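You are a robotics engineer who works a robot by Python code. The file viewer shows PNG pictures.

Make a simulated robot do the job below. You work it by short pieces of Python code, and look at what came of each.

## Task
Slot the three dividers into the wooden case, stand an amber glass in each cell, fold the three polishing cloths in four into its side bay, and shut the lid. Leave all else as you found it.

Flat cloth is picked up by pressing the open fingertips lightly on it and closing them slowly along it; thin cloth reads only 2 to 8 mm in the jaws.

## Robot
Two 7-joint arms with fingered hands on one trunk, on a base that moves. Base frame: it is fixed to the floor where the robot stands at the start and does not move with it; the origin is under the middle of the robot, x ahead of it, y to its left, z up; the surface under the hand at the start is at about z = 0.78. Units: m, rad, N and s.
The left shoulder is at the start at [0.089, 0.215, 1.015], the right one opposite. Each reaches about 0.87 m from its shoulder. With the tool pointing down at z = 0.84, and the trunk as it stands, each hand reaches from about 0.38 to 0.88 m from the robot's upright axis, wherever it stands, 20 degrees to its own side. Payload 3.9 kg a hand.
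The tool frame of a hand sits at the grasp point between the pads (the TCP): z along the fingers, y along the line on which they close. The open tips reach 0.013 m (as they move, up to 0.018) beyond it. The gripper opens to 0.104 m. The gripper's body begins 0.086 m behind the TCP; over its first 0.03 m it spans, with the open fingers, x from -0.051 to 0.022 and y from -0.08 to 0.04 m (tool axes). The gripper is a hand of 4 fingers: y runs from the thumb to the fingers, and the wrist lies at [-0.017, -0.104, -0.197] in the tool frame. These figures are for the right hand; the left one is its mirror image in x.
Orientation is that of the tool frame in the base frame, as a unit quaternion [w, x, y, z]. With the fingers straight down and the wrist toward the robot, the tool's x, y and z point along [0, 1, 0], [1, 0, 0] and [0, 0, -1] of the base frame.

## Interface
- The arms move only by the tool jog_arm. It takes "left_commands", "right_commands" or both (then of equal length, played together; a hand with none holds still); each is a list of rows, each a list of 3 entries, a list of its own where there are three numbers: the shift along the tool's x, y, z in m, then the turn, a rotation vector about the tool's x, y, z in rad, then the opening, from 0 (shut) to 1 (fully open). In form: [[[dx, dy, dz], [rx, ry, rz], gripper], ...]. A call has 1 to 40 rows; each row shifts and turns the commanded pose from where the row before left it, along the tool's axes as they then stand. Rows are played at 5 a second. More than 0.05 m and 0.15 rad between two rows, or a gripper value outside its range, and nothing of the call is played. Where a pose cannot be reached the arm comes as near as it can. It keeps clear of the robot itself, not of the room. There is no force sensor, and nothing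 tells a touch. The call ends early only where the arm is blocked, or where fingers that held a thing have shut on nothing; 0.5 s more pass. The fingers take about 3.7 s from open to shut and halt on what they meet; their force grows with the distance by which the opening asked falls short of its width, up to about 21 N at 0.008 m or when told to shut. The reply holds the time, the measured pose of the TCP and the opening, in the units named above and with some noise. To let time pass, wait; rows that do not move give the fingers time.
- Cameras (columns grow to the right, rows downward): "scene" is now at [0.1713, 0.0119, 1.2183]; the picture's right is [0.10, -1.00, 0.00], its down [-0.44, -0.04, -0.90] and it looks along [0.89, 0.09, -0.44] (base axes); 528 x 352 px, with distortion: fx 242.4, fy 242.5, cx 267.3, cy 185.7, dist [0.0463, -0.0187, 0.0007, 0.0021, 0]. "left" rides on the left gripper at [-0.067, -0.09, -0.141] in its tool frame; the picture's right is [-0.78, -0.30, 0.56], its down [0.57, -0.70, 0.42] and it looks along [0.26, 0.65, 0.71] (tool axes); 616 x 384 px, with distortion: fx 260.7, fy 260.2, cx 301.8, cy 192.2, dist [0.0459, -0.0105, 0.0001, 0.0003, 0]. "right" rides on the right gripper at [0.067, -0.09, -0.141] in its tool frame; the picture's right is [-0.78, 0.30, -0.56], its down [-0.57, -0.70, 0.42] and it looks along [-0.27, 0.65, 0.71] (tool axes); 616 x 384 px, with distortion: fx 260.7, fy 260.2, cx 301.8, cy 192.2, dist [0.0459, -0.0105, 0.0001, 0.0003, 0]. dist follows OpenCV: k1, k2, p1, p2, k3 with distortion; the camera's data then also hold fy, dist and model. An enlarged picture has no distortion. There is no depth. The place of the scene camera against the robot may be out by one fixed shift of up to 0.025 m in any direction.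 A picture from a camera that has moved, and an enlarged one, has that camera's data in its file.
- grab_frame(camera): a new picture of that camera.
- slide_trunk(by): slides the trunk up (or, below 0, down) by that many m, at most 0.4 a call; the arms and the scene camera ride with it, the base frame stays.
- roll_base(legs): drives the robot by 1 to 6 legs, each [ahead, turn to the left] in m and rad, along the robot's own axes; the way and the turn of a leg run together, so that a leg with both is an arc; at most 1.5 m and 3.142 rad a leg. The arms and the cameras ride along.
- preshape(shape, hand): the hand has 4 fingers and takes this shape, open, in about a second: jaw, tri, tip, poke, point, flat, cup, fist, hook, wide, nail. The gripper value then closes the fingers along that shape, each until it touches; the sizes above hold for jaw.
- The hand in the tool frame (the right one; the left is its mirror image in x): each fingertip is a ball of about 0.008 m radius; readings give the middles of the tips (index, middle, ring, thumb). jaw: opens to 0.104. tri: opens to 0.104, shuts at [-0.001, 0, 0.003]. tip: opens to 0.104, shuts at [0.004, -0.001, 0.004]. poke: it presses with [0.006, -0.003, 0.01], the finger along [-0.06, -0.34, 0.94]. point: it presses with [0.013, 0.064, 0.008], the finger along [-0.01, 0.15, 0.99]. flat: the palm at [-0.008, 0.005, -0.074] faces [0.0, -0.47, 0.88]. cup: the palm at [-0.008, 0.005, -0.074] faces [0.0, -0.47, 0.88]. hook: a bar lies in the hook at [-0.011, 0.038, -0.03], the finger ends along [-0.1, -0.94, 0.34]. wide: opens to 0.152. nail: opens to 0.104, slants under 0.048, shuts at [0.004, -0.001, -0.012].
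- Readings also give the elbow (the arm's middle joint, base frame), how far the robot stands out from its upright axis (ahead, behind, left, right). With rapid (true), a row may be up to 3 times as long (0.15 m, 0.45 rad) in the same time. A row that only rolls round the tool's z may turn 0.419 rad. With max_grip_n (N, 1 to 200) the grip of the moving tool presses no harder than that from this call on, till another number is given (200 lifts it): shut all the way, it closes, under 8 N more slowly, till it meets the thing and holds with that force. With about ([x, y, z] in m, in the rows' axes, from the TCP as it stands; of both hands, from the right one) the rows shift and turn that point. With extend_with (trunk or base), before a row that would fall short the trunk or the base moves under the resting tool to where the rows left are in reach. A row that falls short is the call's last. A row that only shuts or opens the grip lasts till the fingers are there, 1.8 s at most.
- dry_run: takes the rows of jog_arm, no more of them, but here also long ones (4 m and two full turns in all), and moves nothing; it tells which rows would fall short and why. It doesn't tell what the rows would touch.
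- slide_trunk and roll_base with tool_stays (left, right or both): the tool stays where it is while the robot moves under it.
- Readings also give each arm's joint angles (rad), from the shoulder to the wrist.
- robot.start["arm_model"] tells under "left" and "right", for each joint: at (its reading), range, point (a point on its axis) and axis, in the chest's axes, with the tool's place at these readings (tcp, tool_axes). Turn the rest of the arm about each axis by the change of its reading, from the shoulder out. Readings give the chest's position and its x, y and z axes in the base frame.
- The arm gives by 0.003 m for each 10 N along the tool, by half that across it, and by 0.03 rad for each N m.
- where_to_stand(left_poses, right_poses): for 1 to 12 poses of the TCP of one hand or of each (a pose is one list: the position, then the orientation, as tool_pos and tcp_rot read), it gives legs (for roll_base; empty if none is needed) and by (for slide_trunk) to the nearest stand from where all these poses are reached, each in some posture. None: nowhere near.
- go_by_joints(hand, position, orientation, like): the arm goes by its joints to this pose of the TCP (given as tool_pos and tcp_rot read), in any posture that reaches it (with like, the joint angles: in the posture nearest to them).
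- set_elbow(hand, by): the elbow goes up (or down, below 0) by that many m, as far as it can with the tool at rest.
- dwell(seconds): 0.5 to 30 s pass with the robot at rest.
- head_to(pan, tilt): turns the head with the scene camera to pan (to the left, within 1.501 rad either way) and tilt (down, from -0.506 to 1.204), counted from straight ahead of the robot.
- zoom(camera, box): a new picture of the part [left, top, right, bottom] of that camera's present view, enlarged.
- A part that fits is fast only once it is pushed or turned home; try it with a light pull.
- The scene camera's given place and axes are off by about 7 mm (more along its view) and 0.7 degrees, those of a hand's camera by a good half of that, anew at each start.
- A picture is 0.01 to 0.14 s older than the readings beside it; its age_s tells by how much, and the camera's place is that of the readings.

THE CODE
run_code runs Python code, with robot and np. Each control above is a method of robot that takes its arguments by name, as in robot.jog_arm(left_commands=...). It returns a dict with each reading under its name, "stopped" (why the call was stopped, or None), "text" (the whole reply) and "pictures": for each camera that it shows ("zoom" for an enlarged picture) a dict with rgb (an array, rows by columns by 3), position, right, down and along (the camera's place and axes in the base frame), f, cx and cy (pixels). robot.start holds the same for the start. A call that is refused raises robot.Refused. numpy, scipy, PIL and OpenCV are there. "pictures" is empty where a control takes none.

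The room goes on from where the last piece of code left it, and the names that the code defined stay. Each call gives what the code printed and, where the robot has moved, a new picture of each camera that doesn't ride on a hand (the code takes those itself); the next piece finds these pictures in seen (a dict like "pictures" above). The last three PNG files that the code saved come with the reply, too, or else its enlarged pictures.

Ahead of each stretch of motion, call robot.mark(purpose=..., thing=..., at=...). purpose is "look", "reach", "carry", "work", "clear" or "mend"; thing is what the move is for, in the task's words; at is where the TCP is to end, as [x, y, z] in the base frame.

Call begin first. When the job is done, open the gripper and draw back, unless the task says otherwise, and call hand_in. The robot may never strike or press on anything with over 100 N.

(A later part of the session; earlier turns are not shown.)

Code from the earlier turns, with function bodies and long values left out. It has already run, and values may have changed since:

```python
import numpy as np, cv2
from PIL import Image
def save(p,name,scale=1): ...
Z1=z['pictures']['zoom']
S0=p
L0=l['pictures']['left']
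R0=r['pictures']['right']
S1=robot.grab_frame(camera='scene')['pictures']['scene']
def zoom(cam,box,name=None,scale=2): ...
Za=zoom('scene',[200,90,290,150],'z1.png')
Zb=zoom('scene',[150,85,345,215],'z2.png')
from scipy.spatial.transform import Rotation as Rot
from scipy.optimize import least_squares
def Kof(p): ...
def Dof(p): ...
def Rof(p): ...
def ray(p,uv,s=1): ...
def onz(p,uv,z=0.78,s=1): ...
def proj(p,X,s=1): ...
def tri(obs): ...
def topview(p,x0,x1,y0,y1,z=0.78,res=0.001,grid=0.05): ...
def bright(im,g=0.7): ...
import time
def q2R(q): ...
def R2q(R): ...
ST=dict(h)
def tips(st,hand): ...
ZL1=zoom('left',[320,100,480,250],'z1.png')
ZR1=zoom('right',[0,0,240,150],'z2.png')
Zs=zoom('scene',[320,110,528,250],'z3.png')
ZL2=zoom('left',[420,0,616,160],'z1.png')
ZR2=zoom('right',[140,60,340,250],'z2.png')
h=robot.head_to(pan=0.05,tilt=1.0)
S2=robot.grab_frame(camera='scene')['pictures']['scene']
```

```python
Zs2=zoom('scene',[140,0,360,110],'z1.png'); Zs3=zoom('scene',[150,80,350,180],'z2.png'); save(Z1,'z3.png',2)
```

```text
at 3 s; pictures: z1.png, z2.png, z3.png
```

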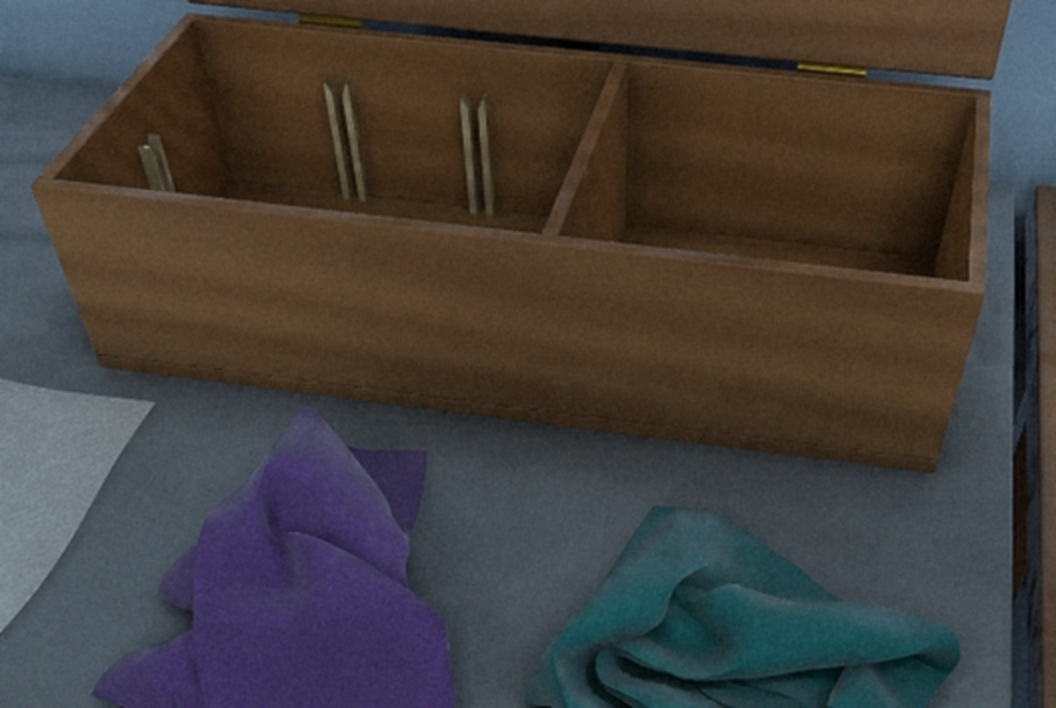

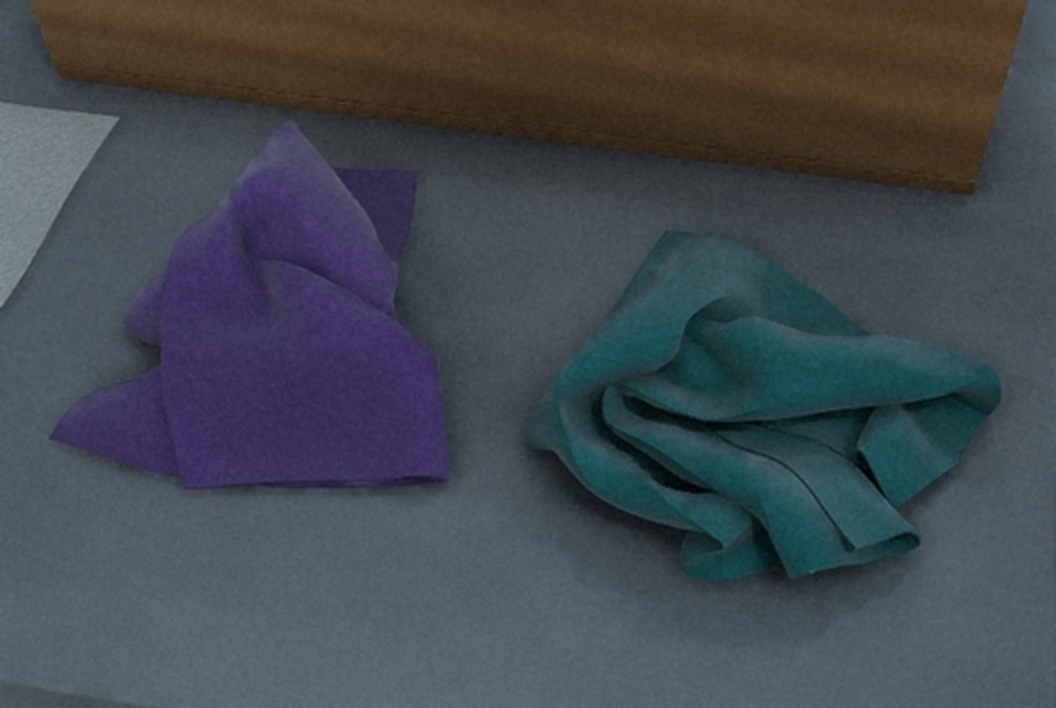

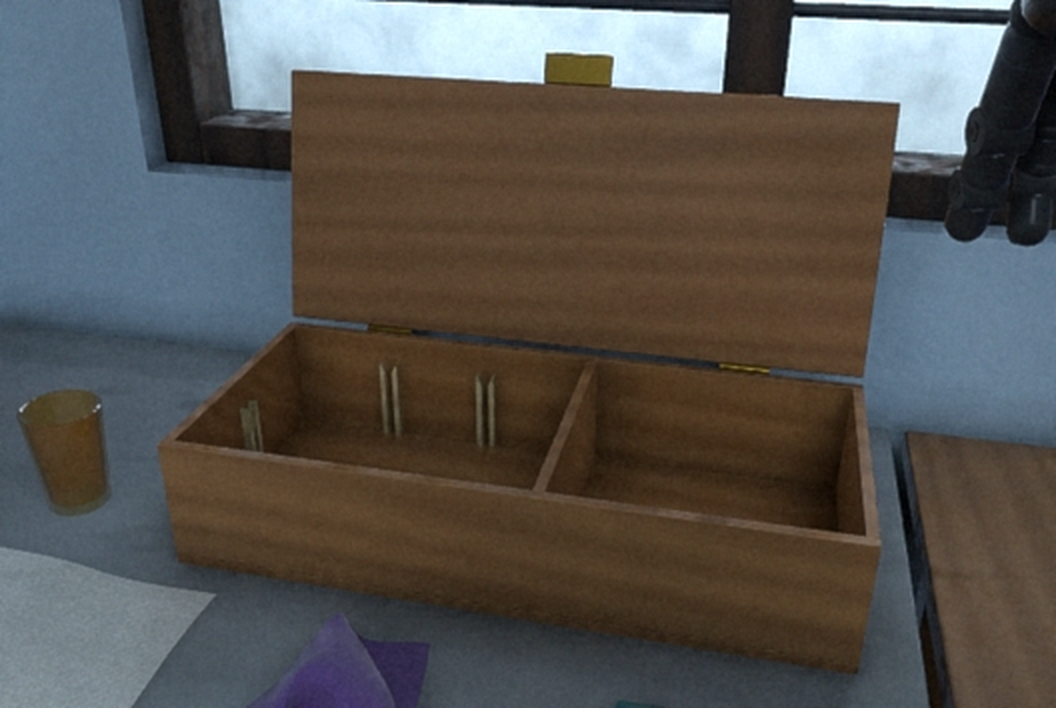

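```python
OBS=[] # (pic, cam, posekey, scale, {name:uv})
OBS.append((ZL1,'left','L0',2,dict(FLT=(420,608),FLB=(513,697),BLT=(292,277),iFLT=(437,598),iBLT=(310,279),PFL=(1103,269),PFR=(1127,257),wc=(630,709),pc=(1029,565),lidBL=(286,265),h1a=(414,194),h1b=(486,150),gAlb=(524,298),gArb=(543,288),gBlb=(681,210),gBrb=(701,198),flBP=(857,100))))
OBS.append((ZL2,'left','L0',2,dict(BRT=(947,95),iBRT=(938,116),PBL=(417,438),PBR=(436,428),PFL=(685,728),PFR=(709,716),h2a=(649,270),h2b=(748,208),h1a=(26,656),h1b=(95,615),flBR=(917,300),flBP=(449,566),gAlb=(131,756),gArb=(150,745),gBlb=(281,671),gBrb=(301,660),lidBR=(938,80))))
OBS.append((ZR1,'right','R0',2,dict(FLB=(87,257),wc=(121,380),pc=(512,742),PFL=(808,624),PFR=(831,641),PBL=(1157,424),PBR=(1175,438),h1a=(796,45),h1b=(879,129),gAlb=(764,281),gArb=(785,301),gBlb=(922,427),gBrb=(941,443),flBL=(620,140))))
OBS.append((ZR2,'right','R0',2,dict(FRT=(687,612),FRB=(600,684),BRT=(874,372),iFRT=(682,587),pc=(66,346),PFL=(299,254),PFR=(316,268),PBL=(571,98),PBR=(585,109),h2a=(733,228),h2b=(786,277),lidBR=(881,360),lidTR=(1167,75),gBlb=(387,98),gBrb=(402,111))))
OBS.append((Zs,'scene','S1',2,dict(FLT=(97,213),FLB=(70,352),BLT=(284,111),wc=(104,404),pc=(356,558),PFL=(595,421),PFR=(613,430),PBL=(727,272),PBR=(744,279),h1a=(387,142),h1b=(449,162),h2a=(980,346),gAlb=(357,288),gArb=(373,295),gBlb=(489,344),gBrb=(506,351),lidBL=(287,102))))
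OBS.append((Zs2,'scene','S2',2,dict(FLT=(32,186),FLB=(100,365),BLT=(187,14),FRT=(983,293),FRB=(935,472),BRT=(990,91),iFRT=(968,281),wc=(154,402),pc=(427,451),PFL=(542,234),PFR=(558,236),PBL=(614,62),PBR=(628,63),h1a=(300,19),h1b=(361,24),h2a=(798,66),h2b=(866,72),gAlb=(346,199),gArb=(362,200),gBlb=(475,213),gBrb=(490,215),lidBR=(993,79))))
OBS.append((Z1,'scene','S0',2,dict(FLT=(159,445),FLB=(179,561),BLT=(291,322),FRT=(880,545),FRB=(858,672),BRT=(863,385),wc=(216,594),pc=(430,644),PFL=(533,490),PFR=(546,492),PBL=(586,361),PBR=(597,362),h1a=(369,327),h1b=(412,332),h2a=(720,366),h2b=(770,371),gAlb=(387,434),gArb=(398,436),gBlb=(480,446),gBrb=(492,447),lidBR=(863,376),lidBL=(293,316),lidTL=(292,70),lidTR=(899,103),Rt0=(966,219),Rt1=(1029,223))))
OBS.append((L0,'left','L0',2,dict(lidTL=(568,172))))
OBS.append((S1,'scene','S1',2.5,dict(lidTL=(1002,153),Lt3=(766,22),Lt1=(852,22),Lt0=(885,18),Lt2=(821,13))))
OBS.append((S0,'scene','S0',2.5,dict(Lt3=(171,229),Lt0=(333,218),Lt1=(304,220),Lt2=(267,211),Rt3=(1033,476))))
TIP={}
for i in range(4): TIP['Lt%d'%i]=tips(ST,'left')[i]; TIP['Rt%d'%i]=tips(ST,'right')[i]
def casepts(c):
    x0,y0,z0,yaw,W,D,H,t,Bp,f=c
    A=np.array([np.cos(yaw),np.sin(yaw),0]);B=np.array([np.sin(yaw),-np.cos(yaw),0]);Z=np.array([0,0,1.]);O=np.array([x0,y0,z0])
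    m=dict(FLT=(0,0,H),FLB=(0,0,0),BLT=(D,0,H),FRT=(0,W,H),FRB=(0,W,0),BRT=(D,W,H),iFLT=(t,t,H),iBLT=(D-t,t,H),iBRT=(D-t,W-t,H),iFRT=(t,W-t,H),PFL=(t,Bp,H),PFR=(t,Bp+t,H),PBL=(D-t,Bp,H),PBR=(D-t,Bp+t,H),flBP=(D-t,Bp,f),flBR=(D-t,W-t,f),flBL=(D-t,t,f))
    return {k:O+A*v[0]+B*v[1]+Z*v[2] for k,v in m.items()}
def corr(p,cam,E,head=0.0,dp=None):
    # E[cam]=(rotvec in cam frame, shift in cam frame); E['shift']=fixed shift (robot frame)
    q=dict(p);R=Rof(p);e=E[cam]
    pos=np.array(p['position'],float)+R@e[3:6]
    if cam=='scene': pos=pos+Rot.from_euler('z',head).apply(E['shift'])
    if dp is not None: pos=pos+dp
    R=R@Rot.from_rotvec(e[:3]).as_matrix()
    q['position']=pos;q['right'],q['down'],q['along']=R.T
    return q
free=['wc','pc','lidBL','lidBR','lidTL','lidTR','h1a','h1b','h2a','h2b','gAlb','gArb','gBlb','gBrb']
x_free=np.array([tri([(p,o[n],s) for p,c,k,s,o in OBS if n in o])[0] for n in free])
def unpack(x):
    E=dict(scene=x[10:16],left=x[16:22],right=x[22:28],shift=x[28:31]); dL=x[31:34];dR=x[34:37]
    P=casepts(x[:10]);P.update({n:x[37+3*i:40+3*i] for i,n in enumerate(free)})
    for k,v in TIP.items(): P[k]=v+(dL if k[0]=='L' else dR)
    return E,dL,dR,P
def res(x,verbose=False):
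    E,dL,dR,P=unpack(x);r=[]
    for p,c,k,s,o in OBS:
        q=corr(p,c,E,dp={'left':dL,'right':dR}.get(c))
        ns=list(o);e=proj(q,[P[n] for n in ns],s)-np.array([o[n] for n in ns])
        w=np.array([0.3 if n[1]=='t' else 1 for n in ns])[:,None]/1.5
        if verbose: print(c,k,{n:tuple(np.round(v,1)) for n,v in zip(ns,e.tolist()) if np.hypot(*v)>2.5})
        r+=list((e*w).ravel())
    r+=list(E['scene'][:3]/0.008)+list(E['scene'][3:]/0.006)+list(E['shift']/0.013)
    for c in('left','right'): r+=list(E[c][:3]/0.005)+list(E[c][3:]/0.003)
    r+=list(dL/0.002)+list(dR/0.002)
    r+=[(P['wc'][2]-x[2]-0.001)/0.001,(P['pc'][2]-x[2]-0.001)/0.001]
    return np.array(r)
x0=np.concatenate([[0.70,0.3,0.78,-0.12,0.45,0.19,0.1,0.008,0.26,0.008],np.zeros(27),x_free.ravel()])
sol=least_squares(res,x0,loss='soft_l1',f_scale=2,x_scale=0.01);x=sol.x;res(x,True)
E,dL,dR,P=unpack(x);CASE=x[:10].copy();print(CASE);print(E,dL,dR)
sd=np.sqrt(np.diag(np.linalg.inv(sol.jac.T@sol.jac)));print(sd[:37])
def toC(X,c=None):
    c=CASE if c is None else c
    yaw=c[3];d=np.array(X)-c[:3];return np.stack([d@np.array([np.cos(yaw),np.sin(yaw),0]),d@np.array([np.sin(yaw),-np.cos(yaw),0]),d[...,2]],-1)
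def frC(v,c=None):
    c=CASE if c is None else c
    yaw=c[3];return c[:3]+np.array(v,float)@np.array([[np.cos(yaw),np.sin(yaw),0],[np.sin(yaw),-np.cos(yaw),0],[0,0,1]])
for n in free: print(n,P[n],toC(P[n]))
```

```text
left L0 {'FLT': (np.float64(6.1), np.float64(15.0))}
left L0 {'iBRT': (np.float64(1.2), np.float64(2.5)), 'PBR': (np.float64(-2.4), np.float64(-0.6))}
right R0 {'h1a': (np.float64(-0.4), np.float64(3.1)), 'h1b': (np.float64(-1.6), np.float64(-2.0))}
right R0 {}
scene S1 {'BLT': (np.float64(-3.4), np.float64(0.2))}
scene S2 {}
scene S0 {'Rt1': (np.float64(-3.4), np.float64(-0.4))}
left L0 {}
scene S1 {'Lt3': (np.float64(1.1), np.float64(-3.3))}
scene S0 {'Lt3': (np.float64(0.5), np.float64(4.9)), 'Lt0': (np.float64(1.8), np.float64(2.1)), 'Lt2': (np.float64(0.6), np.float64(4.7))}
[ 0.7294  0.3003  0.7841 -0.1398  0.4482  0.1936  0.0932  0.0076  0.2471  0.0069]
{'scene': array([ 0.0053,  0.0104, -0.0012,  0.0035,  0.    ,  0.0029]), 'left': array([-0.0041, -0.0042,  0.0083,  0.0021,  0.0024,  0.0046]), 'right': array([-0.0061,  0.0035, -0.0004, -0.0028, -0.0026,  0.0008]), 'shift': array([ 0.0179, -0.0023,  0.0092])} [-0.0002  0.0013 -0.0004] [-0.0001 -0.0012  0.0002]
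[0.0048 0.0032 0.0047 0.0015 0.0048 0.0022 0.0011 0.0002 0.0026 0.0006 0.0013 0.0014 0.0007 0.0011 0.0013 0.0015 0.0022 0.0022 0.0017 0.0024 0.0017 0.002
 0.0018 0.002  0.0013 0.0017 0.0016 0.0021 0.0037 0.0022 0.0021 0.0018 0.002  0.0016 0.0018 0.002  0.0016]
wc [0.6979 0.2618 0.785 ] [-0.0259  0.0425  0.0009]
pc [0.6667 0.1145 0.7845] [-0.0363  0.1927  0.0004]
lidBL [0.9246 0.2721 0.8823] [0.1972 0.0007 0.0982]
lidBR [ 0.8636 -0.1711  0.8817] [0.1986 0.4481 0.0976]
lidTL [0.9673 0.2667 1.071 ] [0.2402 0.0002 0.2869]
lidTR [ 0.9017 -0.1756  1.0719] [0.2369 0.4473 0.2878]
h1a [0.9128 0.2072 0.8806] [0.1946 0.0666 0.0965]
h1b [0.9093 0.1712 0.879 ] [0.1961 0.1028 0.0949]
h2a [ 0.8748 -0.0691  0.8797] [0.1955 0.3455 0.0957]
h2b [ 0.8702 -0.1052  0.8799] [0.1959 0.382  0.0958]
gAlb [0.8976 0.1938 0.7914] [0.1814 0.082  0.0073]
gArb [0.8962 0.1836 0.7912] [0.1814 0.0923 0.0071]
gBlb [0.8867 0.1143 0.7909] [0.1816 0.1623 0.0068]
gBrb [0.8852 0.1046 0.7912] [0.1815 0.1721 0.0071]
at 3 s; pictures: none, as the robot has not moved
```

```python
OBS[0][4]['FLT']=(427,623)
sol=least_squares(res,x,loss='soft_l1',f_scale=2,x_scale=0.01);x=sol.x
E,dL,dR,P=unpack(x);CASE=x[:10].copy();print(CASE);print(E)
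TZ=CASE[2]
cS=lambda p,head=0:corr(p,'scene',E,head)
def fmt(n,X): print(n,np.round(X,4),'C',np.round(toC(X),4))
for n,uv in dict(tFL=(366,373),tBL=(683,270),tF1=(880,868),wallfloor1=(255,790),wallfloor2=(575,592),legL=(535,840)).items():
    fmt(n,onz(cS(S1),uv,TZ if n[0]=='t' else 0,2.5))
for n,uv in dict(tFR=(872,566),tF2=(0,420),tBR=(878,100),legL=(430,722),legR=(722,728),leg2=(788,750),wallfloor=(30,875),wallfloor2=(310,490),t2FL=(895,598),t2BL=(892,98)).items():
    fmt(n,onz(cS(S2),uv,TZ if n[0]=='t' else 0,2.5))
for z in (0.2,0.3,0.4): print('base front',z,onz(cS(S2),(660,797),z,2.5),onz(cS(S2),(495,878),z,2.5),onz(cS(S2),(817,878),z,2.5))
# glasses: bottom ellipse centres in Zb
for n,uv in dict(g1=(189,371),g2=(286,454),g3=(401,331),g4=(547,307),g5=(752,244),g6=(874,405)).items():
    fmt(n,onz(cS(Zb),uv,TZ,2))
for n,uv in dict(rackFR=(506,546),rackBR=(771,449)).items(): fmt(n,onz(cS(Za),uv,TZ,2))
for z in(0.004,0.006,0.01):
  for n,uv in dict(d1F=(402,533),d1B=(799,397)).items(): fmt(n,onz(cS(Za),uv,TZ+z,2))
for z in(0.06,0.07,0.08):
  print(z)
  for n,uv in dict(d1F=(385,357),d1B=(793,231),d2F=(313,322),d2B=(719,202),d3F=(169,310),d3B=(709,156),s1=(362,254),s2=(545,202)).items(): fmt(n,onz(cS(Za),uv,TZ+z,2))
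```

```text
[ 0.7283  0.2997  0.7849 -0.1397  0.4474  0.1933  0.0929  0.0077  0.2465  0.0069]
{'scene': array([ 0.0052,  0.0104, -0.0012,  0.0035, -0.    ,  0.0027]), 'left': array([-0.0052, -0.0033,  0.0093,  0.002 ,  0.0019,  0.0044]), 'right': array([-0.0063,  0.0032, -0.0004, -0.0029, -0.0025,  0.0007]), 'shift': array([ 0.0182, -0.0023,  0.009 ])}
tFL [0.4761 0.8852 0.7849] C [-0.3313 -0.5447  0.    ]
tBL [1.099  0.8118 0.7849] C [ 0.2958 -0.5586  0.    ]
tF1 [0.3585 0.0669 0.7849] C [-0.3338  0.2821  0.    ]
wallfloor1 [0.0973 1.0297 0.    ] C [-0.7265 -0.635  -0.7849]
wallfloor2 [0.8179 0.9212 0.    ] C [ 0.0022 -0.6279 -0.7849]
legL [0.377  0.5536 0.    ] C [-0.3832 -0.2025 -0.7849]
tFR [ 0.3325 -0.1336  0.7849] C [-0.3316  0.4842  0.    ]
tF2 [0.4201 0.5192 0.7849] C [-0.3358 -0.1744  0.    ]
tBR [ 0.947  -0.2193  0.7849] C [0.2888 0.4835 0.    ]
legL [0.3508 0.4234 0.    ] C [-0.3911 -0.0699 -0.7849]
legR [ 0.3653 -0.0961  0.    ] C [-0.3044  0.4425 -0.7849]
leg2 [ 0.3364 -0.2109  0.    ] C [-0.317   0.5603 -0.7849]
wallfloor [0.1043 0.9845 0.    ] C [-0.7132 -0.5912 -0.7849]
wallfloor2 [0.8102 0.8111 0.    ] C [ 0.0099 -0.5178 -0.7849]
t2FL [ 0.3107 -0.1454  0.7849] C [-0.3516  0.4989  0.    ]
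t2BL [ 0.9524 -0.2368  0.7849] C [0.2965 0.5001 0.    ]
base front 0.2 [0.2371 0.0067 0.2   ] [0.1364 0.2159 0.2   ] [ 0.1572 -0.2024  0.2   ]
base front 0.3 [0.2289 0.0058 0.3   ] [0.1386 0.1934 0.3   ] [ 0.1572 -0.1816  0.3   ]
base front 0.4 [0.2206 0.005  0.4   ] [0.1408 0.171  0.4   ] [ 0.1572 -0.1608  0.4   ]
g1 [0.5465 0.7568 0.7849] C [-0.2436 -0.4273  0.    ]
g2 [0.5252 0.6327 0.7849] C [-0.2475 -0.3015  0.    ]
g3 [0.6703 0.695  0.7849] C [-0.1125 -0.3834  0.    ]
g4 [0.7596 0.6448 0.7849] C [-0.0171 -0.3461  0.    ]
g5 [0.9369 0.5982 0.7849] C [ 0.165  -0.3245  0.    ]
g6 [0.7932 0.4027 0.7849] C [ 0.0499 -0.111   0.    ]
rackFR [0.7706 0.697  0.7849] C [-0.0134 -0.3992  0.    ]
rackBR [0.8877 0.6804 0.7849] C [ 0.1049 -0.3991  0.    ]
d1F [0.7494 0.7239 0.7889] C [-0.0382 -0.423   0.004 ]
d1B [0.9225 0.6963 0.7889] C [ 0.1371 -0.4197  0.004 ]
d1F [0.7465 0.7208 0.7909] C [-0.0406 -0.4195  0.006 ]
d1B [0.9188 0.6933 0.7909] C [ 0.1339 -0.4162  0.006 ]
d1F [0.7408 0.7144 0.7949] C [-0.0454 -0.4124  0.01  ]
d1B [0.9114 0.6872 0.7949] C [ 0.1274 -0.4092  0.01  ]
0.06
d1F [0.7568 0.7335 0.8449] C [-0.0322 -0.4335  0.06  ]
d1B [0.9321 0.7077 0.8449] C [ 0.145  -0.4324  0.06  ]
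d2F [0.7621 0.7732 0.8449] C [-0.0325 -0.4736  0.06  ]
d2B [0.9376 0.7473 0.8449] C [ 0.1449 -0.4723  0.06  ]
d3F [0.738  0.8174 0.8449] C [-0.0625 -0.5139  0.06  ]
d3B [0.9734 0.7833 0.8449] C [ 0.1754 -0.513   0.06  ]
s1 [0.8161 0.8069 0.8449] C [ 0.0163 -0.5144  0.06  ]
s2 [0.8961 0.7952 0.8449] C [ 0.0972 -0.514   0.06  ]
0.07
d1F [0.74   0.7149 0.8549] C [-0.0462 -0.4127  0.07  ]
d1B [0.9105 0.6898 0.8549] C [ 0.1261 -0.4117  0.07  ]
d2F [0.7452 0.7535 0.8549] C [-0.0465 -0.4517  0.07  ]
d2B [0.9158 0.7283 0.8549] C [ 0.126  -0.4505  0.07  ]
d3F [0.7218 0.7964 0.8549] C [-0.0756 -0.491   0.07  ]
d3B [0.9506 0.7634 0.8549] C [ 0.1556 -0.4901  0.07  ]
s1 [0.7977 0.7862 0.8549] C [ 0.001  -0.4914  0.07  ]
s2 [0.8755 0.7749 0.8549] C [ 0.0796 -0.491   0.07  ]
0.08
d1F [0.7233 0.6963 0.8649] C [-0.0602 -0.392   0.08  ]
d1B [0.8889 0.672  0.8649] C [ 0.1071 -0.391   0.08  ]
d2F [0.7283 0.7338 0.8649] C [-0.0605 -0.4299  0.08  ]
d2B [0.894  0.7094 0.8649] C [ 0.107  -0.4287  0.08  ]
d3F [0.7056 0.7755 0.8649] C [-0.0888 -0.468   0.08  ]
d3B [0.9279 0.7434 0.8649] C [ 0.1358 -0.4671  0.08  ]
s1 [0.7793 0.7656 0.8649] C [-0.0144 -0.4684  0.08  ]
s2 [0.8548 0.7546 0.8649] C [ 0.062 -0.468  0.08 ]
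at 3 s; pictures: none, as the robot has not moved
```

```python
AM=robot.start['arm_model']
def fk(hand,q,full=False):
    m=AM[hand];R=np.eye(3);t=np.zeros(3);pts=[];axs=[]
    for i in range(7):
        p=R@np.array(m['point'][i])+t;a=R@np.array(m['axis'][i]);a/=np.linalg.norm(a)
        pts.append(p);axs.append(a)
        Ri=Rot.from_rotvec(a*(q[i]-m['at'][i])).as_matrix()
        R=Ri@R;t=Ri@(t-p)+p
    T=R@np.array(m['tcp'])+t;Rt=R@np.array(m['tool_axes']).T
    return (T,Rt,np.array(pts),np.array(axs)) if full else (T,Rt)
def ik(hand,T,R,q0,iters=80,wq=0.0):
    m=AM[hand];rg=np.array(m['range']);q=np.array(q0,float)
    for it in range(iters):
        t,Rt,pts,axs=fk(hand,q,True)
        e=np.concatenate([T-t,0.3*Rot.from_matrix(R@Rt.T).as_rotvec()])
        if np.linalg.norm(e)<2e-4: break
        J=np.vstack([np.cross(axs,t-pts).T,0.3*axs.T])
        dq=J.T@np.linalg.solve(J@J.T+1e-3*np.eye(6),e)
        dq*=min(1,0.4/np.abs(dq).max())
        q=np.clip(q+dq,rg[:,0]+0.03,rg[:,1]-0.03)
    return q,np.linalg.norm(e)
def Rdown(psi,tilt=0,roll=0):
    # fingers down; tool y at heading psi (left positive); tilt about tool x (tips go toward +y), roll about tool y
    y=np.array([np.cos(psi),np.sin(psi),0]);z=np.array([0,0,-1.]);R=np.array([np.cross(y,z),y,z]).T
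    return R@Rot.from_rotvec([-tilt,0,0]).as_matrix()@Rot.from_rotvec([0,roll,0]).as_matrix()
rng=np.random.default_rng(0)
def survey(hand,stand,abz,psi,tilt=0,roll=0,n=25,show=3):
    a0,b0,hd,cz=stand
    Rz=Rot.from_euler('z',-hd).as_matrix()
    T=Rz@np.array([abz[0]-a0,-(abz[1]-b0),abz[2]+TZ-cz]);R=Rz@Rdown(psi,tilt,roll)
    rg=np.array(AM[hand]['range']);out=[]
    for k in range(n):
        q0=np.array(AM[hand]['at'])+(rng.normal(0,0.9,7) if k else 0);q0=np.clip(q0,rg[:,0]+.1,rg[:,1]-.1)
        q,e=ik(hand,T,R,q0,50)
        if e<1e-3:
            pts=fk(hand,q,True)[2];el=Rz.T@pts[3]
            out.append((np.minimum(q-rg[:,0],rg[:,1]-q).min(),np.round(q,2),np.round([el[0]+a0,-el[1]+b0,el[2]+cz-TZ],2),np.linalg.norm(q-AM[hand]['at'])))
    out.sort(key=lambda o:o[3])
    print(abz,round(psi,2),len(out))
    for o in out[:show]: print('    m%.2f'%o[0],o[1],'elbow',o[2])
    return out
stand=(-0.56,0.10,0,1.0)
t0=time.time()
for abz,psi in [((0.048,-0.502,0.055),1.57),((0.095,-0.462,0.055),1.57),((0.097,0.127,0.055),0),((0.05,0.167,0.055),-1.57),((0.097,0.167,0.055),-1.57),((0.07,0.167,0.055),1.57),((0.07,0.087,0.055),1.57),((0.165,-0.325,0.07),0),((-0.244,-0.427,0.07),0.5)]:
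    survey('left',stand,abz,psi,n=12)
print(time.time()-t0)
```

```text
(0.048, -0.502, 0.055) 1.57 9
    m0.51 [ 1.34  1.41 -1.49  1.29  1.17 -1.5   1.78] elbow [-0.32 -0.36  0.27]
    m0.59 [ 1.52  1.41 -1.75  1.3   1.27 -1.42  1.81] elbow [-0.32 -0.36  0.29]
    m0.60 [ 1.56  1.41 -1.81  1.3   1.29 -1.41  1.82] elbow [-0.32 -0.35  0.3 ]
(0.095, -0.462, 0.055) 1.57 11
    m0.47 [ 1.39  1.22 -1.49  1.1   1.16 -1.53  1.78] elbow [-0.27 -0.33  0.26]
    m0.42 [ 1.29  1.2  -1.31  1.09  1.05 -1.59  1.75] elbow [-0.27 -0.33  0.24]
    m0.36 [ 1.17  1.15 -1.07  1.06  0.91 -1.65  1.7 ] elbow [-0.27 -0.33  0.22]
(0.097, 0.127, 0.055) 0 11
    m0.67 [ 1.47  0.64 -1.31  1.62  0.95 -1.34  1.35] elbow [-0.19 -0.19  0.23]
    m0.77 [ 1.6   0.68 -1.47  1.63  1.05 -1.24  1.42] elbow [-0.19 -0.19  0.27]
    m0.80 [ 1.64  0.69 -1.52  1.63  1.08 -1.2   1.44] elbow [-0.19 -0.19  0.28]
(0.05, 0.167, 0.055) -1.57 11
    m0.87 [ 1.47  0.61 -1.14  1.35  1.9  -1.14 -0.61] elbow [-0.19 -0.18  0.24]
    m0.69 [ 1.28  0.5  -0.85  1.35  1.62 -1.32 -0.57] elbow [-0.19 -0.17  0.18]
    m0.87 [ 1.53  0.63 -1.23  1.34  1.99 -1.08 -0.63] elbow [-0.19 -0.18  0.25]
(0.097, 0.167, 0.055) -1.57 8
    m0.69 [ 1.42  0.39 -0.91  1.    1.72 -1.32 -0.76] elbow [-0.18 -0.13  0.21]
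    m0.68 [ 1.41  0.38 -0.88  1.    1.69 -1.33 -0.76] elbow [-0.18 -0.13  0.21]
    m0.78 [ 1.52  0.45 -1.11  0.99  1.92 -1.22 -0.79] elbow [-0.18 -0.13  0.24]
(0.07, 0.167, 0.055) 1.57 0
(0.07, 0.087, 0.055) 1.57 8
    m0.03 [ 1.75  0.28 -1.55  1.05  1.54 -1.98  2.6 ] elbow [-0.19 -0.07  0.28]
    m0.03 [ 1.75  0.28 -1.55  1.05  1.54 -1.98  2.6 ] elbow [-0.19 -0.07  0.28]
    m0.03 [ 1.75  0.28 -1.55  1.05  1.54 -1.98  2.6 ] elbow [-0.19 -0.07  0.28]
(0.165, -0.325, 0.07) 0 11
    m1.09 [ 1.33  1.3  -1.29  1.29  1.51 -0.91  0.34] elbow [-0.29 -0.35  0.26]
    m1.13 [ 1.39  1.31 -1.39  1.29  1.56 -0.88  0.34] elbow [-0.29 -0.34  0.27]
    m1.02 [ 1.21  1.26 -1.09  1.28  1.42 -0.98  0.33] elbow [-0.29 -0.35  0.24]
(-0.244, -0.427, 0.07) 0.5 2
    m0.05 [-0.42  0.69  0.91  2.47  0.89 -1.76  0.4 ] elbow [-0.59 -0.32  0.02]
    m0.05 [-0.57  0.77  0.95  2.47  0.97 -1.63  0.48] elbow [-0.62 -0.33  0.06]
1.1542637348175049
at 3 s; pictures: none, as the robot has not moved
```

```python
from scipy.spatial.transform import Slerp
ST=dict(h); GR={'left':1.0,'right':1.0}
def pose(hand,st=None):
    st=st or ST; return np.array(st[hand+'_tool_pos'],float),q2R(st[hand+'_tcp_rot'])
CMD={k:pose(k) for k in('left','right')}
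def upd(r,resync=()):
    global ST
    ST=dict(r)
    for k in resync: CMD[k]=pose(k)
    return r
def show(hands=('left','right')):
    for k in hands:
        p_,R_=pose(k); e=Rot.from_matrix(CMD[k][1].T@R_).as_rotvec()
        print(k,'pos',p_,'C',toC(p_),'err',p_-CMD[k][0],'rot',np.round(e,3),'w',ST[k+'_grip_width'],'q',ST[k+'_joint angles'],'elb',np.round(toC(ST[k+'_elbow']),2))
    print('t',ST['time'],'stopped',ST['stopped'],'base',ST['robot x, y, heading'],'chest',ST['chest position'])
def dense(hand,wps,start=None,blend=0.04):
    # wps: (pos,R or None,grip or None); returns a dense, corner-rounded path
    p0,R0=start or CMD[hand];g0=GR[hand];Ps=[p0];Rs=[R0];Gs=[g0]
    for w in wps:
        Ps.append(np.array(w[0],float) if w[0] is not None else Ps[-1]);Rs.append(w[1] if len(w)>1 and w[1] is not None else Rs[-1]);Gs.append(w[2] if len(w)>2 and w[2] is not None else Gs[-1])
    return np.array(Ps),Rs,np.array(Gs)
def plan(specs,v=0.04,w=0.13,n=None,ease=True,smooth=1):
    # specs {hand: wps}, equal number of waypoints; gives per-row poses
    D={k:dense(k,s) for k,s in specs.items()};m=len(next(iter(specs.values())))
    vs=v if np.ndim(v) else [v]*m
    L=np.zeros(m)
    for k,(Ps,Rs,Gs) in D.items():
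        for i in range(m): L[i]=max(L[i],np.linalg.norm(Ps[i+1]-Ps[i])/vs[i],Rot.from_matrix(Rs[i].T@Rs[i+1]).magnitude()/w,abs(Gs[i+1]-Gs[i])/0.1,1e-3)
    S=np.r_[0,np.cumsum(L)];N=n or max(1,int(np.ceil(S[-1]+(1.5 if ease and S[-1]>2 else 0))))
    if ease and N>3:
        sp=np.ones(N);sp[0]=0.55;sp[-1]=0.35;sp[-2]=0.75
    else: sp=np.ones(N)
    s=np.cumsum(sp)/sp.sum()*S[-1];s[-1]=S[-1];out={}
    for k,(Ps,Rs,Gs) in D.items():
        Pp=np.stack([np.interp(s,S,Ps[:,j]) for j in range(3)],1)
        for _ in range(smooth if m>1 and N>3 else 0):
            Q=np.vstack([Ps[0],Pp]);Pp[:-1]=0.25*Q[:-2]+0.5*Q[1:-1]+0.25*Q[2:]
        Rr=Slerp(S,Rot.from_matrix(np.array(Rs)))(s).as_matrix()
        out[k]=list(zip(Pp,Rr,np.interp(s,S,Gs)))
    return out
def torows(hand,seq,start=None):
    p_,R_=start or CMD[hand];rows=[]
    for P_,Rn,g in seq:
        rows.append([(R_.T@(P_-p_)).tolist(),Rot.from_matrix(R_.T@Rn).as_rotvec().tolist(),float(np.clip(g,0,1))]);p_,R_=P_,Rn
    return rows
def play(seqs,dry=False,quiet=False,**kw):
    N=len(next(iter(seqs.values())))
    if dry:
        st=max(1,int(np.ceil(N/39)));idx=sorted(set(list(range(st-1,N,st))+[N-1]))
        r=robot.dry_run(**{k+'_commands':torows(k,[s[i] for i in idx]) for k,s in seqs.items()});print('dry',N,r['text'][:700]);return r
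    nch=int(np.ceil(N/40));sz=int(np.ceil(N/nch))
    for i in range(0,N,sz):
        r=robot.jog_arm(**{k+'_commands':torows(k,s[i:i+sz]) for k,s in seqs.items()},**kw);upd(r)
        for k,s in seqs.items():
            e=s[i:i+sz][-1];CMD[k]=(e[0],e[1]);GR[k]=float(e[2])
        if r['stopped']:
            print('STOPPED',r['stopped']);print(r['text'][:400])
            for k in seqs: CMD[k]=pose(k)
            break
    if not quiet: show(tuple(seqs))
    return r
def go(hand,wps,dry=False,v=0.04,w=0.13,n=None,ease=True,smooth=1,**kw):
    return play(plan({hand:wps},v,w,n,ease,smooth),dry,**kw)
def mark(purpose,thing,at): robot.mark(purpose=purpose,thing=thing,at=[float(a) for a in at])
def head(): return ST['robot x, y, heading'][2]
def cam(c,box=None,name=None,scale=None,g=0.8):
    p_=robot.grab_frame(camera=c)['pictures'][c] if box is None else robot.zoom(camera=c,box=[int(round(b)) for b in box])['pictures']['zoom']
    q=corr(p_,c,E,head());q['raw']=p_;q['cam']=c;q['st']=ST
    if name: save(bright(q['rgb'],g),name,scale or 2)
    return q
print(toC([-0.0009,-0.0062,0]),frC([-0.56,0.10,0]))
go('left',[([0.42,0.25,1.13],Rdown(1.45),0.6)],dry=True)
```

```text
[-0.6795  0.4045 -0.7849] [0.1599 0.2787 0.7849]
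dry 13 left hand would fall short: row 13 (row 13: joint 1, 6 at its end (1 is at the shoulder); short by 0.004 m and 0.035 rad; another posture of the arm reaches the last pose; with extend_with the robot looks for a place from which the rows are in reach)
left fingertips at the last pose, as now bent (base frame): [[0.439, 0.307, 1.127], [0.416, 0.31, 1.126], [0.392, 0.313, 1.13], [0.413, 0.19, 1.129]]
at 3 s; pictures: scene
```

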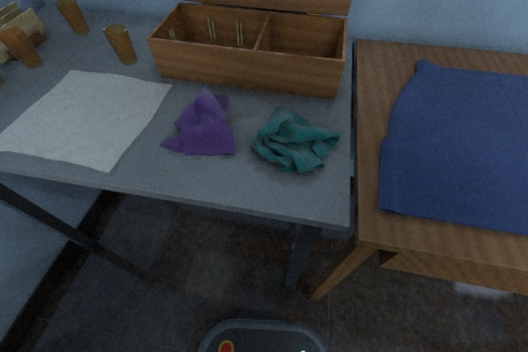

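```python
for p_,ps in (([0.43,0.26,1.03],1.0),([0.42,0.28,1.03],1.3)):
    go('left',[(p_,Rdown(ps),0.6)],dry=True)
    q,e=ik('left',np.array(p_)-ST['chest position'],Rdown(ps),ST['left_joint angles']);print(q,e,fk('left',q,True)[2][3])
```

```text
dry 10 every row is in reach
left fingertips at the last pose, as now bent (base frame): [[0.472, 0.303, 1.027], [0.453, 0.316, 1.026], [0.433, 0.329, 1.03], [0.398, 0.209, 1.029]]
[ 2.1082  1.6586 -1.421   2.3914  1.7204 -1.9771  2.0328] 0.0036085399960693308 [0.1622 0.4633 0.159 ]
dry 12 every row is in reach
left fingertips at the last pose, as now bent (base frame): [[0.447, 0.333, 1.027], [0.425, 0.341, 1.026], [0.402, 0.347, 1.03], [0.404, 0.222, 1.029]]
[ 2.6236  1.5964 -2.0075  2.3314  1.8374 -1.9771  2.2631] 0.005753330939136098 [0.1426 0.4457 0.1975]
at 3 s; pictures: scene
```

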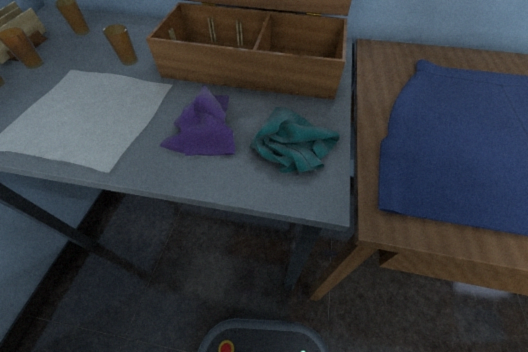

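```python
mark('reach','long divider',[0.45,0.24,1.02])
go('left',[([0.45,0.24,1.02],Rdown(0.6),0.3)])
print(ST['stands out'],ST['left_elbow'],ST['left_fingertips'])
A=cam('right',name='r.png'); B=cam('left',name='l.png')
```

```text
left pos [0.4496 0.2403 1.0196] C [-0.2677  0.0977  0.2347] err [-0.0004  0.0003 -0.0004] rot [-0.003 -0.005  0.003] w 0.0312 q [1.744, 1.702, -1.066, 2.433, 1.602, -1.789, 1.672] elb [-0.59 -0.1   0.34]
t 5.1 stopped None base [-0.0009, -0.0062, -0.0] chest [0.0001, -0.0003, 0.9885]
[0.59, 0.24, 0.54, 0.49] [0.1609, 0.476, 1.12] [[-0.0088, 0.0209, 0.0034], [0.0111, 0.0239, 0.0032], [0.0319, 0.0239, 0.0], [-0.0004, -0.0209, 0.0025]]
at 5 s; pictures: scene, r.png, l.png
```

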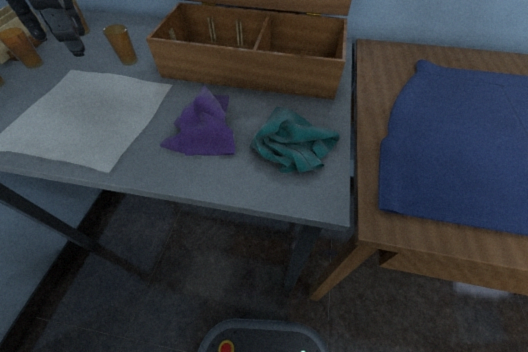

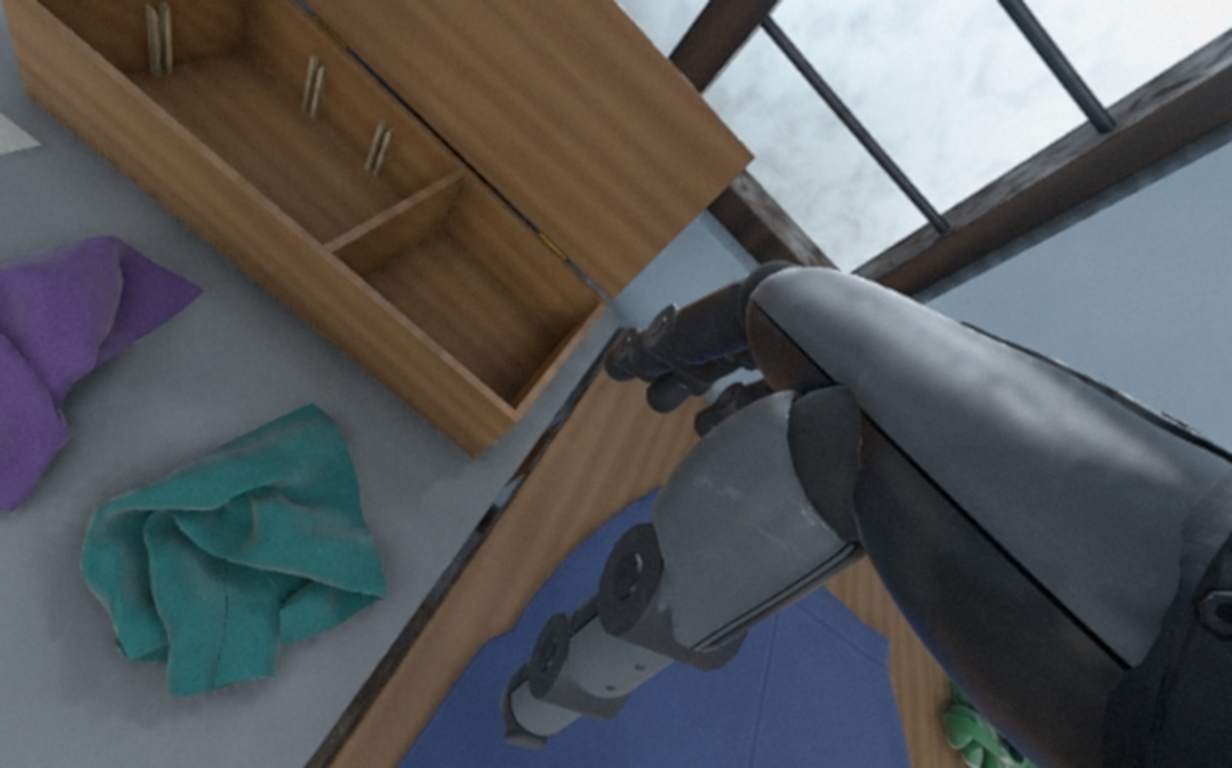

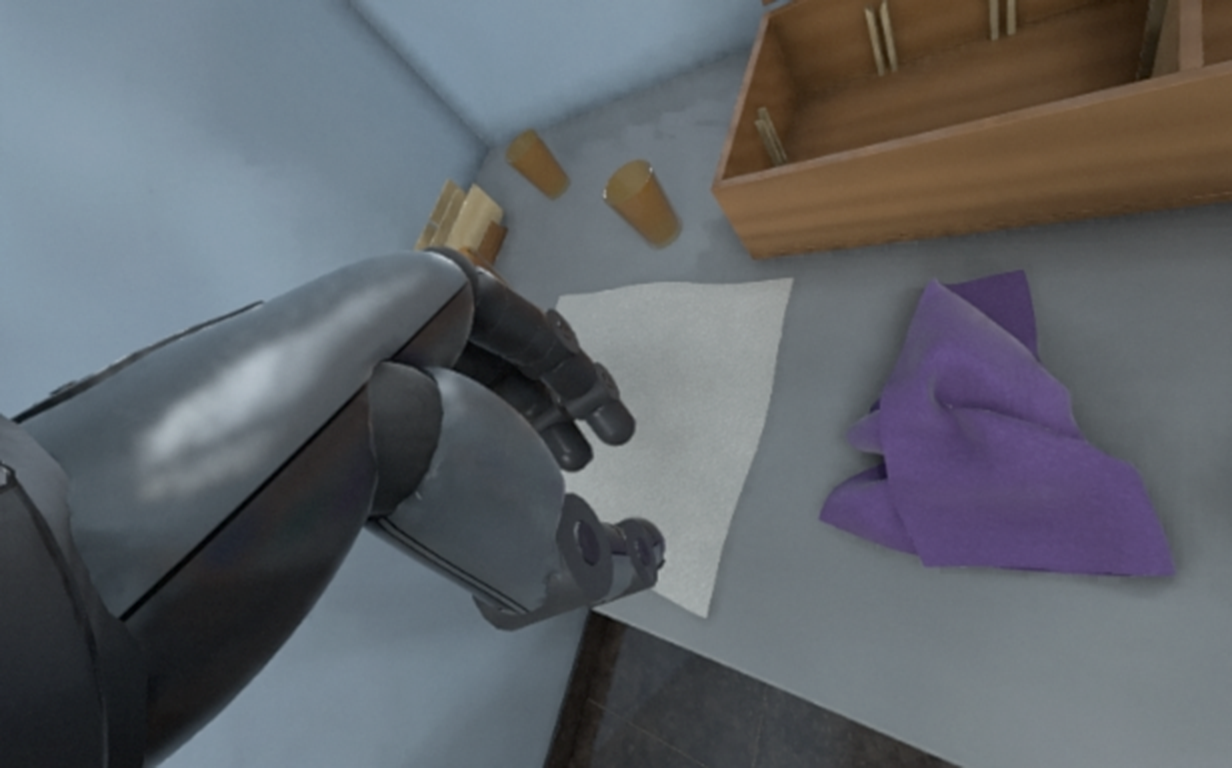

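```python
ZL3=cam('left',[330,0,616,160]); LB=B
mark('reach','long divider',[0.64,0.45,1.02])
r=upd(robot.roll_base(legs=[[0,1.056],[0.327,0],[0,-1.196]]),('left','right'));show()
print(toC([*ST['robot x, y, heading'][:2],0]),ST['stands out'])
upd(robot.head_to(pan=0.3,tilt=0.6))
S3=cam('scene',name='s.png',scale=2.5)
```

```text
left pos [0.6449 0.4712 1.0196] C [-0.1065 -0.1582  0.2347] err [0. 0. 0.] rot [0. 0. 0.] w 0.0293 q [1.74, 1.7, -1.065, 2.429, 1.602, -1.789, 1.667] elb [-0.4  -0.39  0.34]
right pos [0.6683 0.0912 1.1015] C [-0.0304  0.2149  0.3166] err [0. 0. 0.] rot [0. 0. 0.] w 0.1037 q [1.777, 1.265, -0.923, 1.646, -1.613, 1.702, -2.354] elb [-0.27  0.5   0.35]
t 12.8 stopped None base [0.1669, 0.2819, -0.113] chest [0.1703, 0.2833, 0.9886]
[-0.5535  0.0958 -0.7849] [0.59, 0.24, 0.54, 0.49]
at 14 s; pictures: scene, s.png
```

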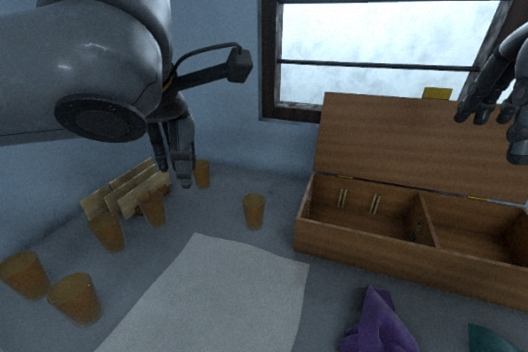

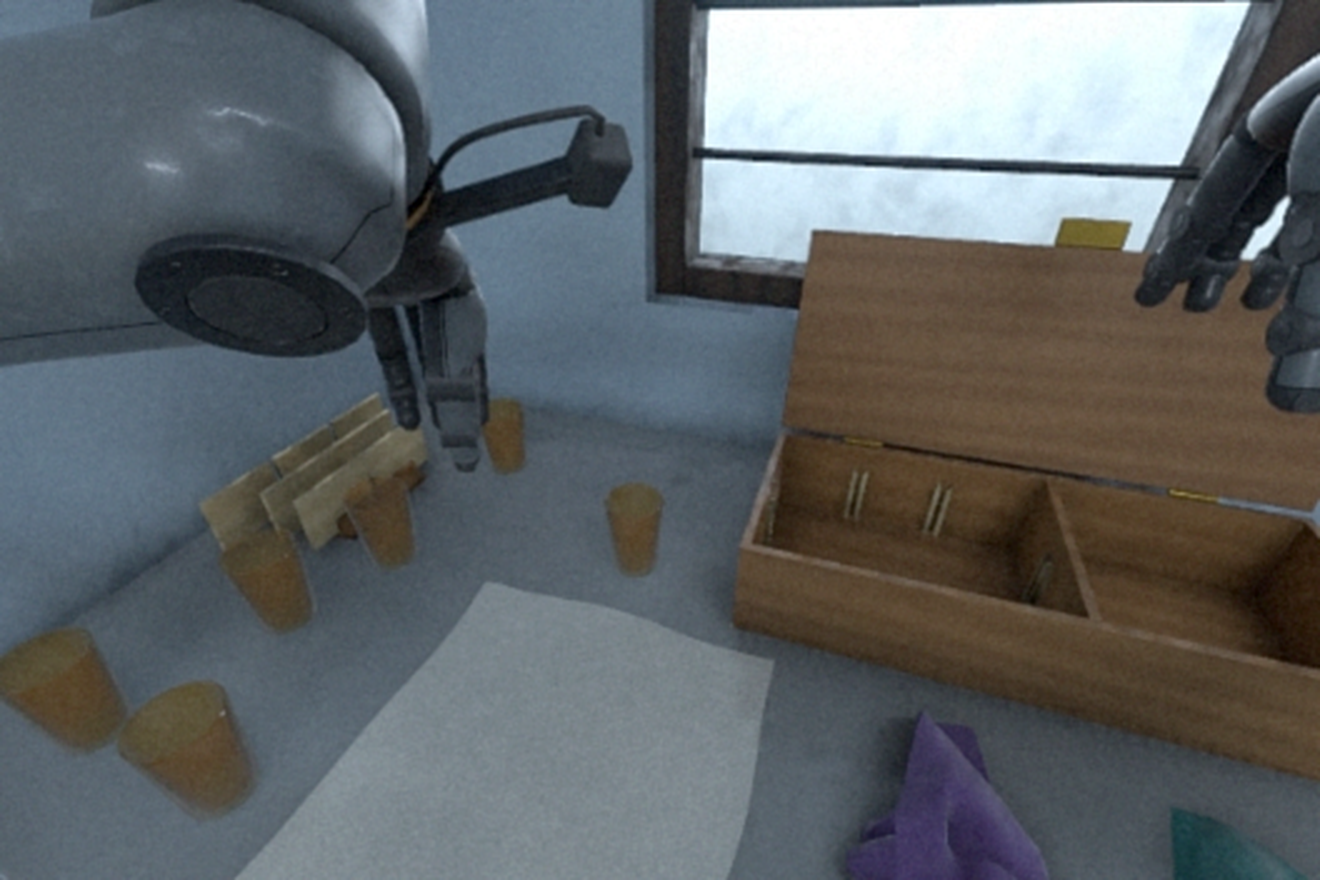

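```python
def overlay(q,pts,s=2,segs=(),g=0.75,name='o.png',col=(255,0,0)):
    im=cv2.resize(bright(q['rgb'],g),None,fx=s,fy=s,interpolation=cv2.INTER_CUBIC)
    if len(pts):
        for u in proj(q,np.array(pts),s):
            if np.all(np.abs(u)<1e4): cv2.circle(im,(int(round(u[0]*16)),int(round(u[1]*16))),4*16,col,1,cv2.LINE_AA,4)
    for a,b in segs:
        u=proj(q,np.linspace(a,b,12),s)
        if np.all(np.abs(u)<1e4): cv2.polylines(im,[np.round(u*16).astype(np.int32)],False,(0,255,0),1,cv2.LINE_AA,4)
    Image.fromarray(im).save(name)
Zc=cam('scene',[280,155,470,275]);Zr=cam('scene',[70,140,220,260]);R1=cam('right',[0,0,330,260])
overlay(Zc,list(P.values())[:-8],name='o1.png');overlay(Zr,[],name='o2.png');overlay(R1,list(P.values())[:-8],name='o3.png')
```

```text
at 14 s; pictures: o1.png, o2.png, o3.png
```

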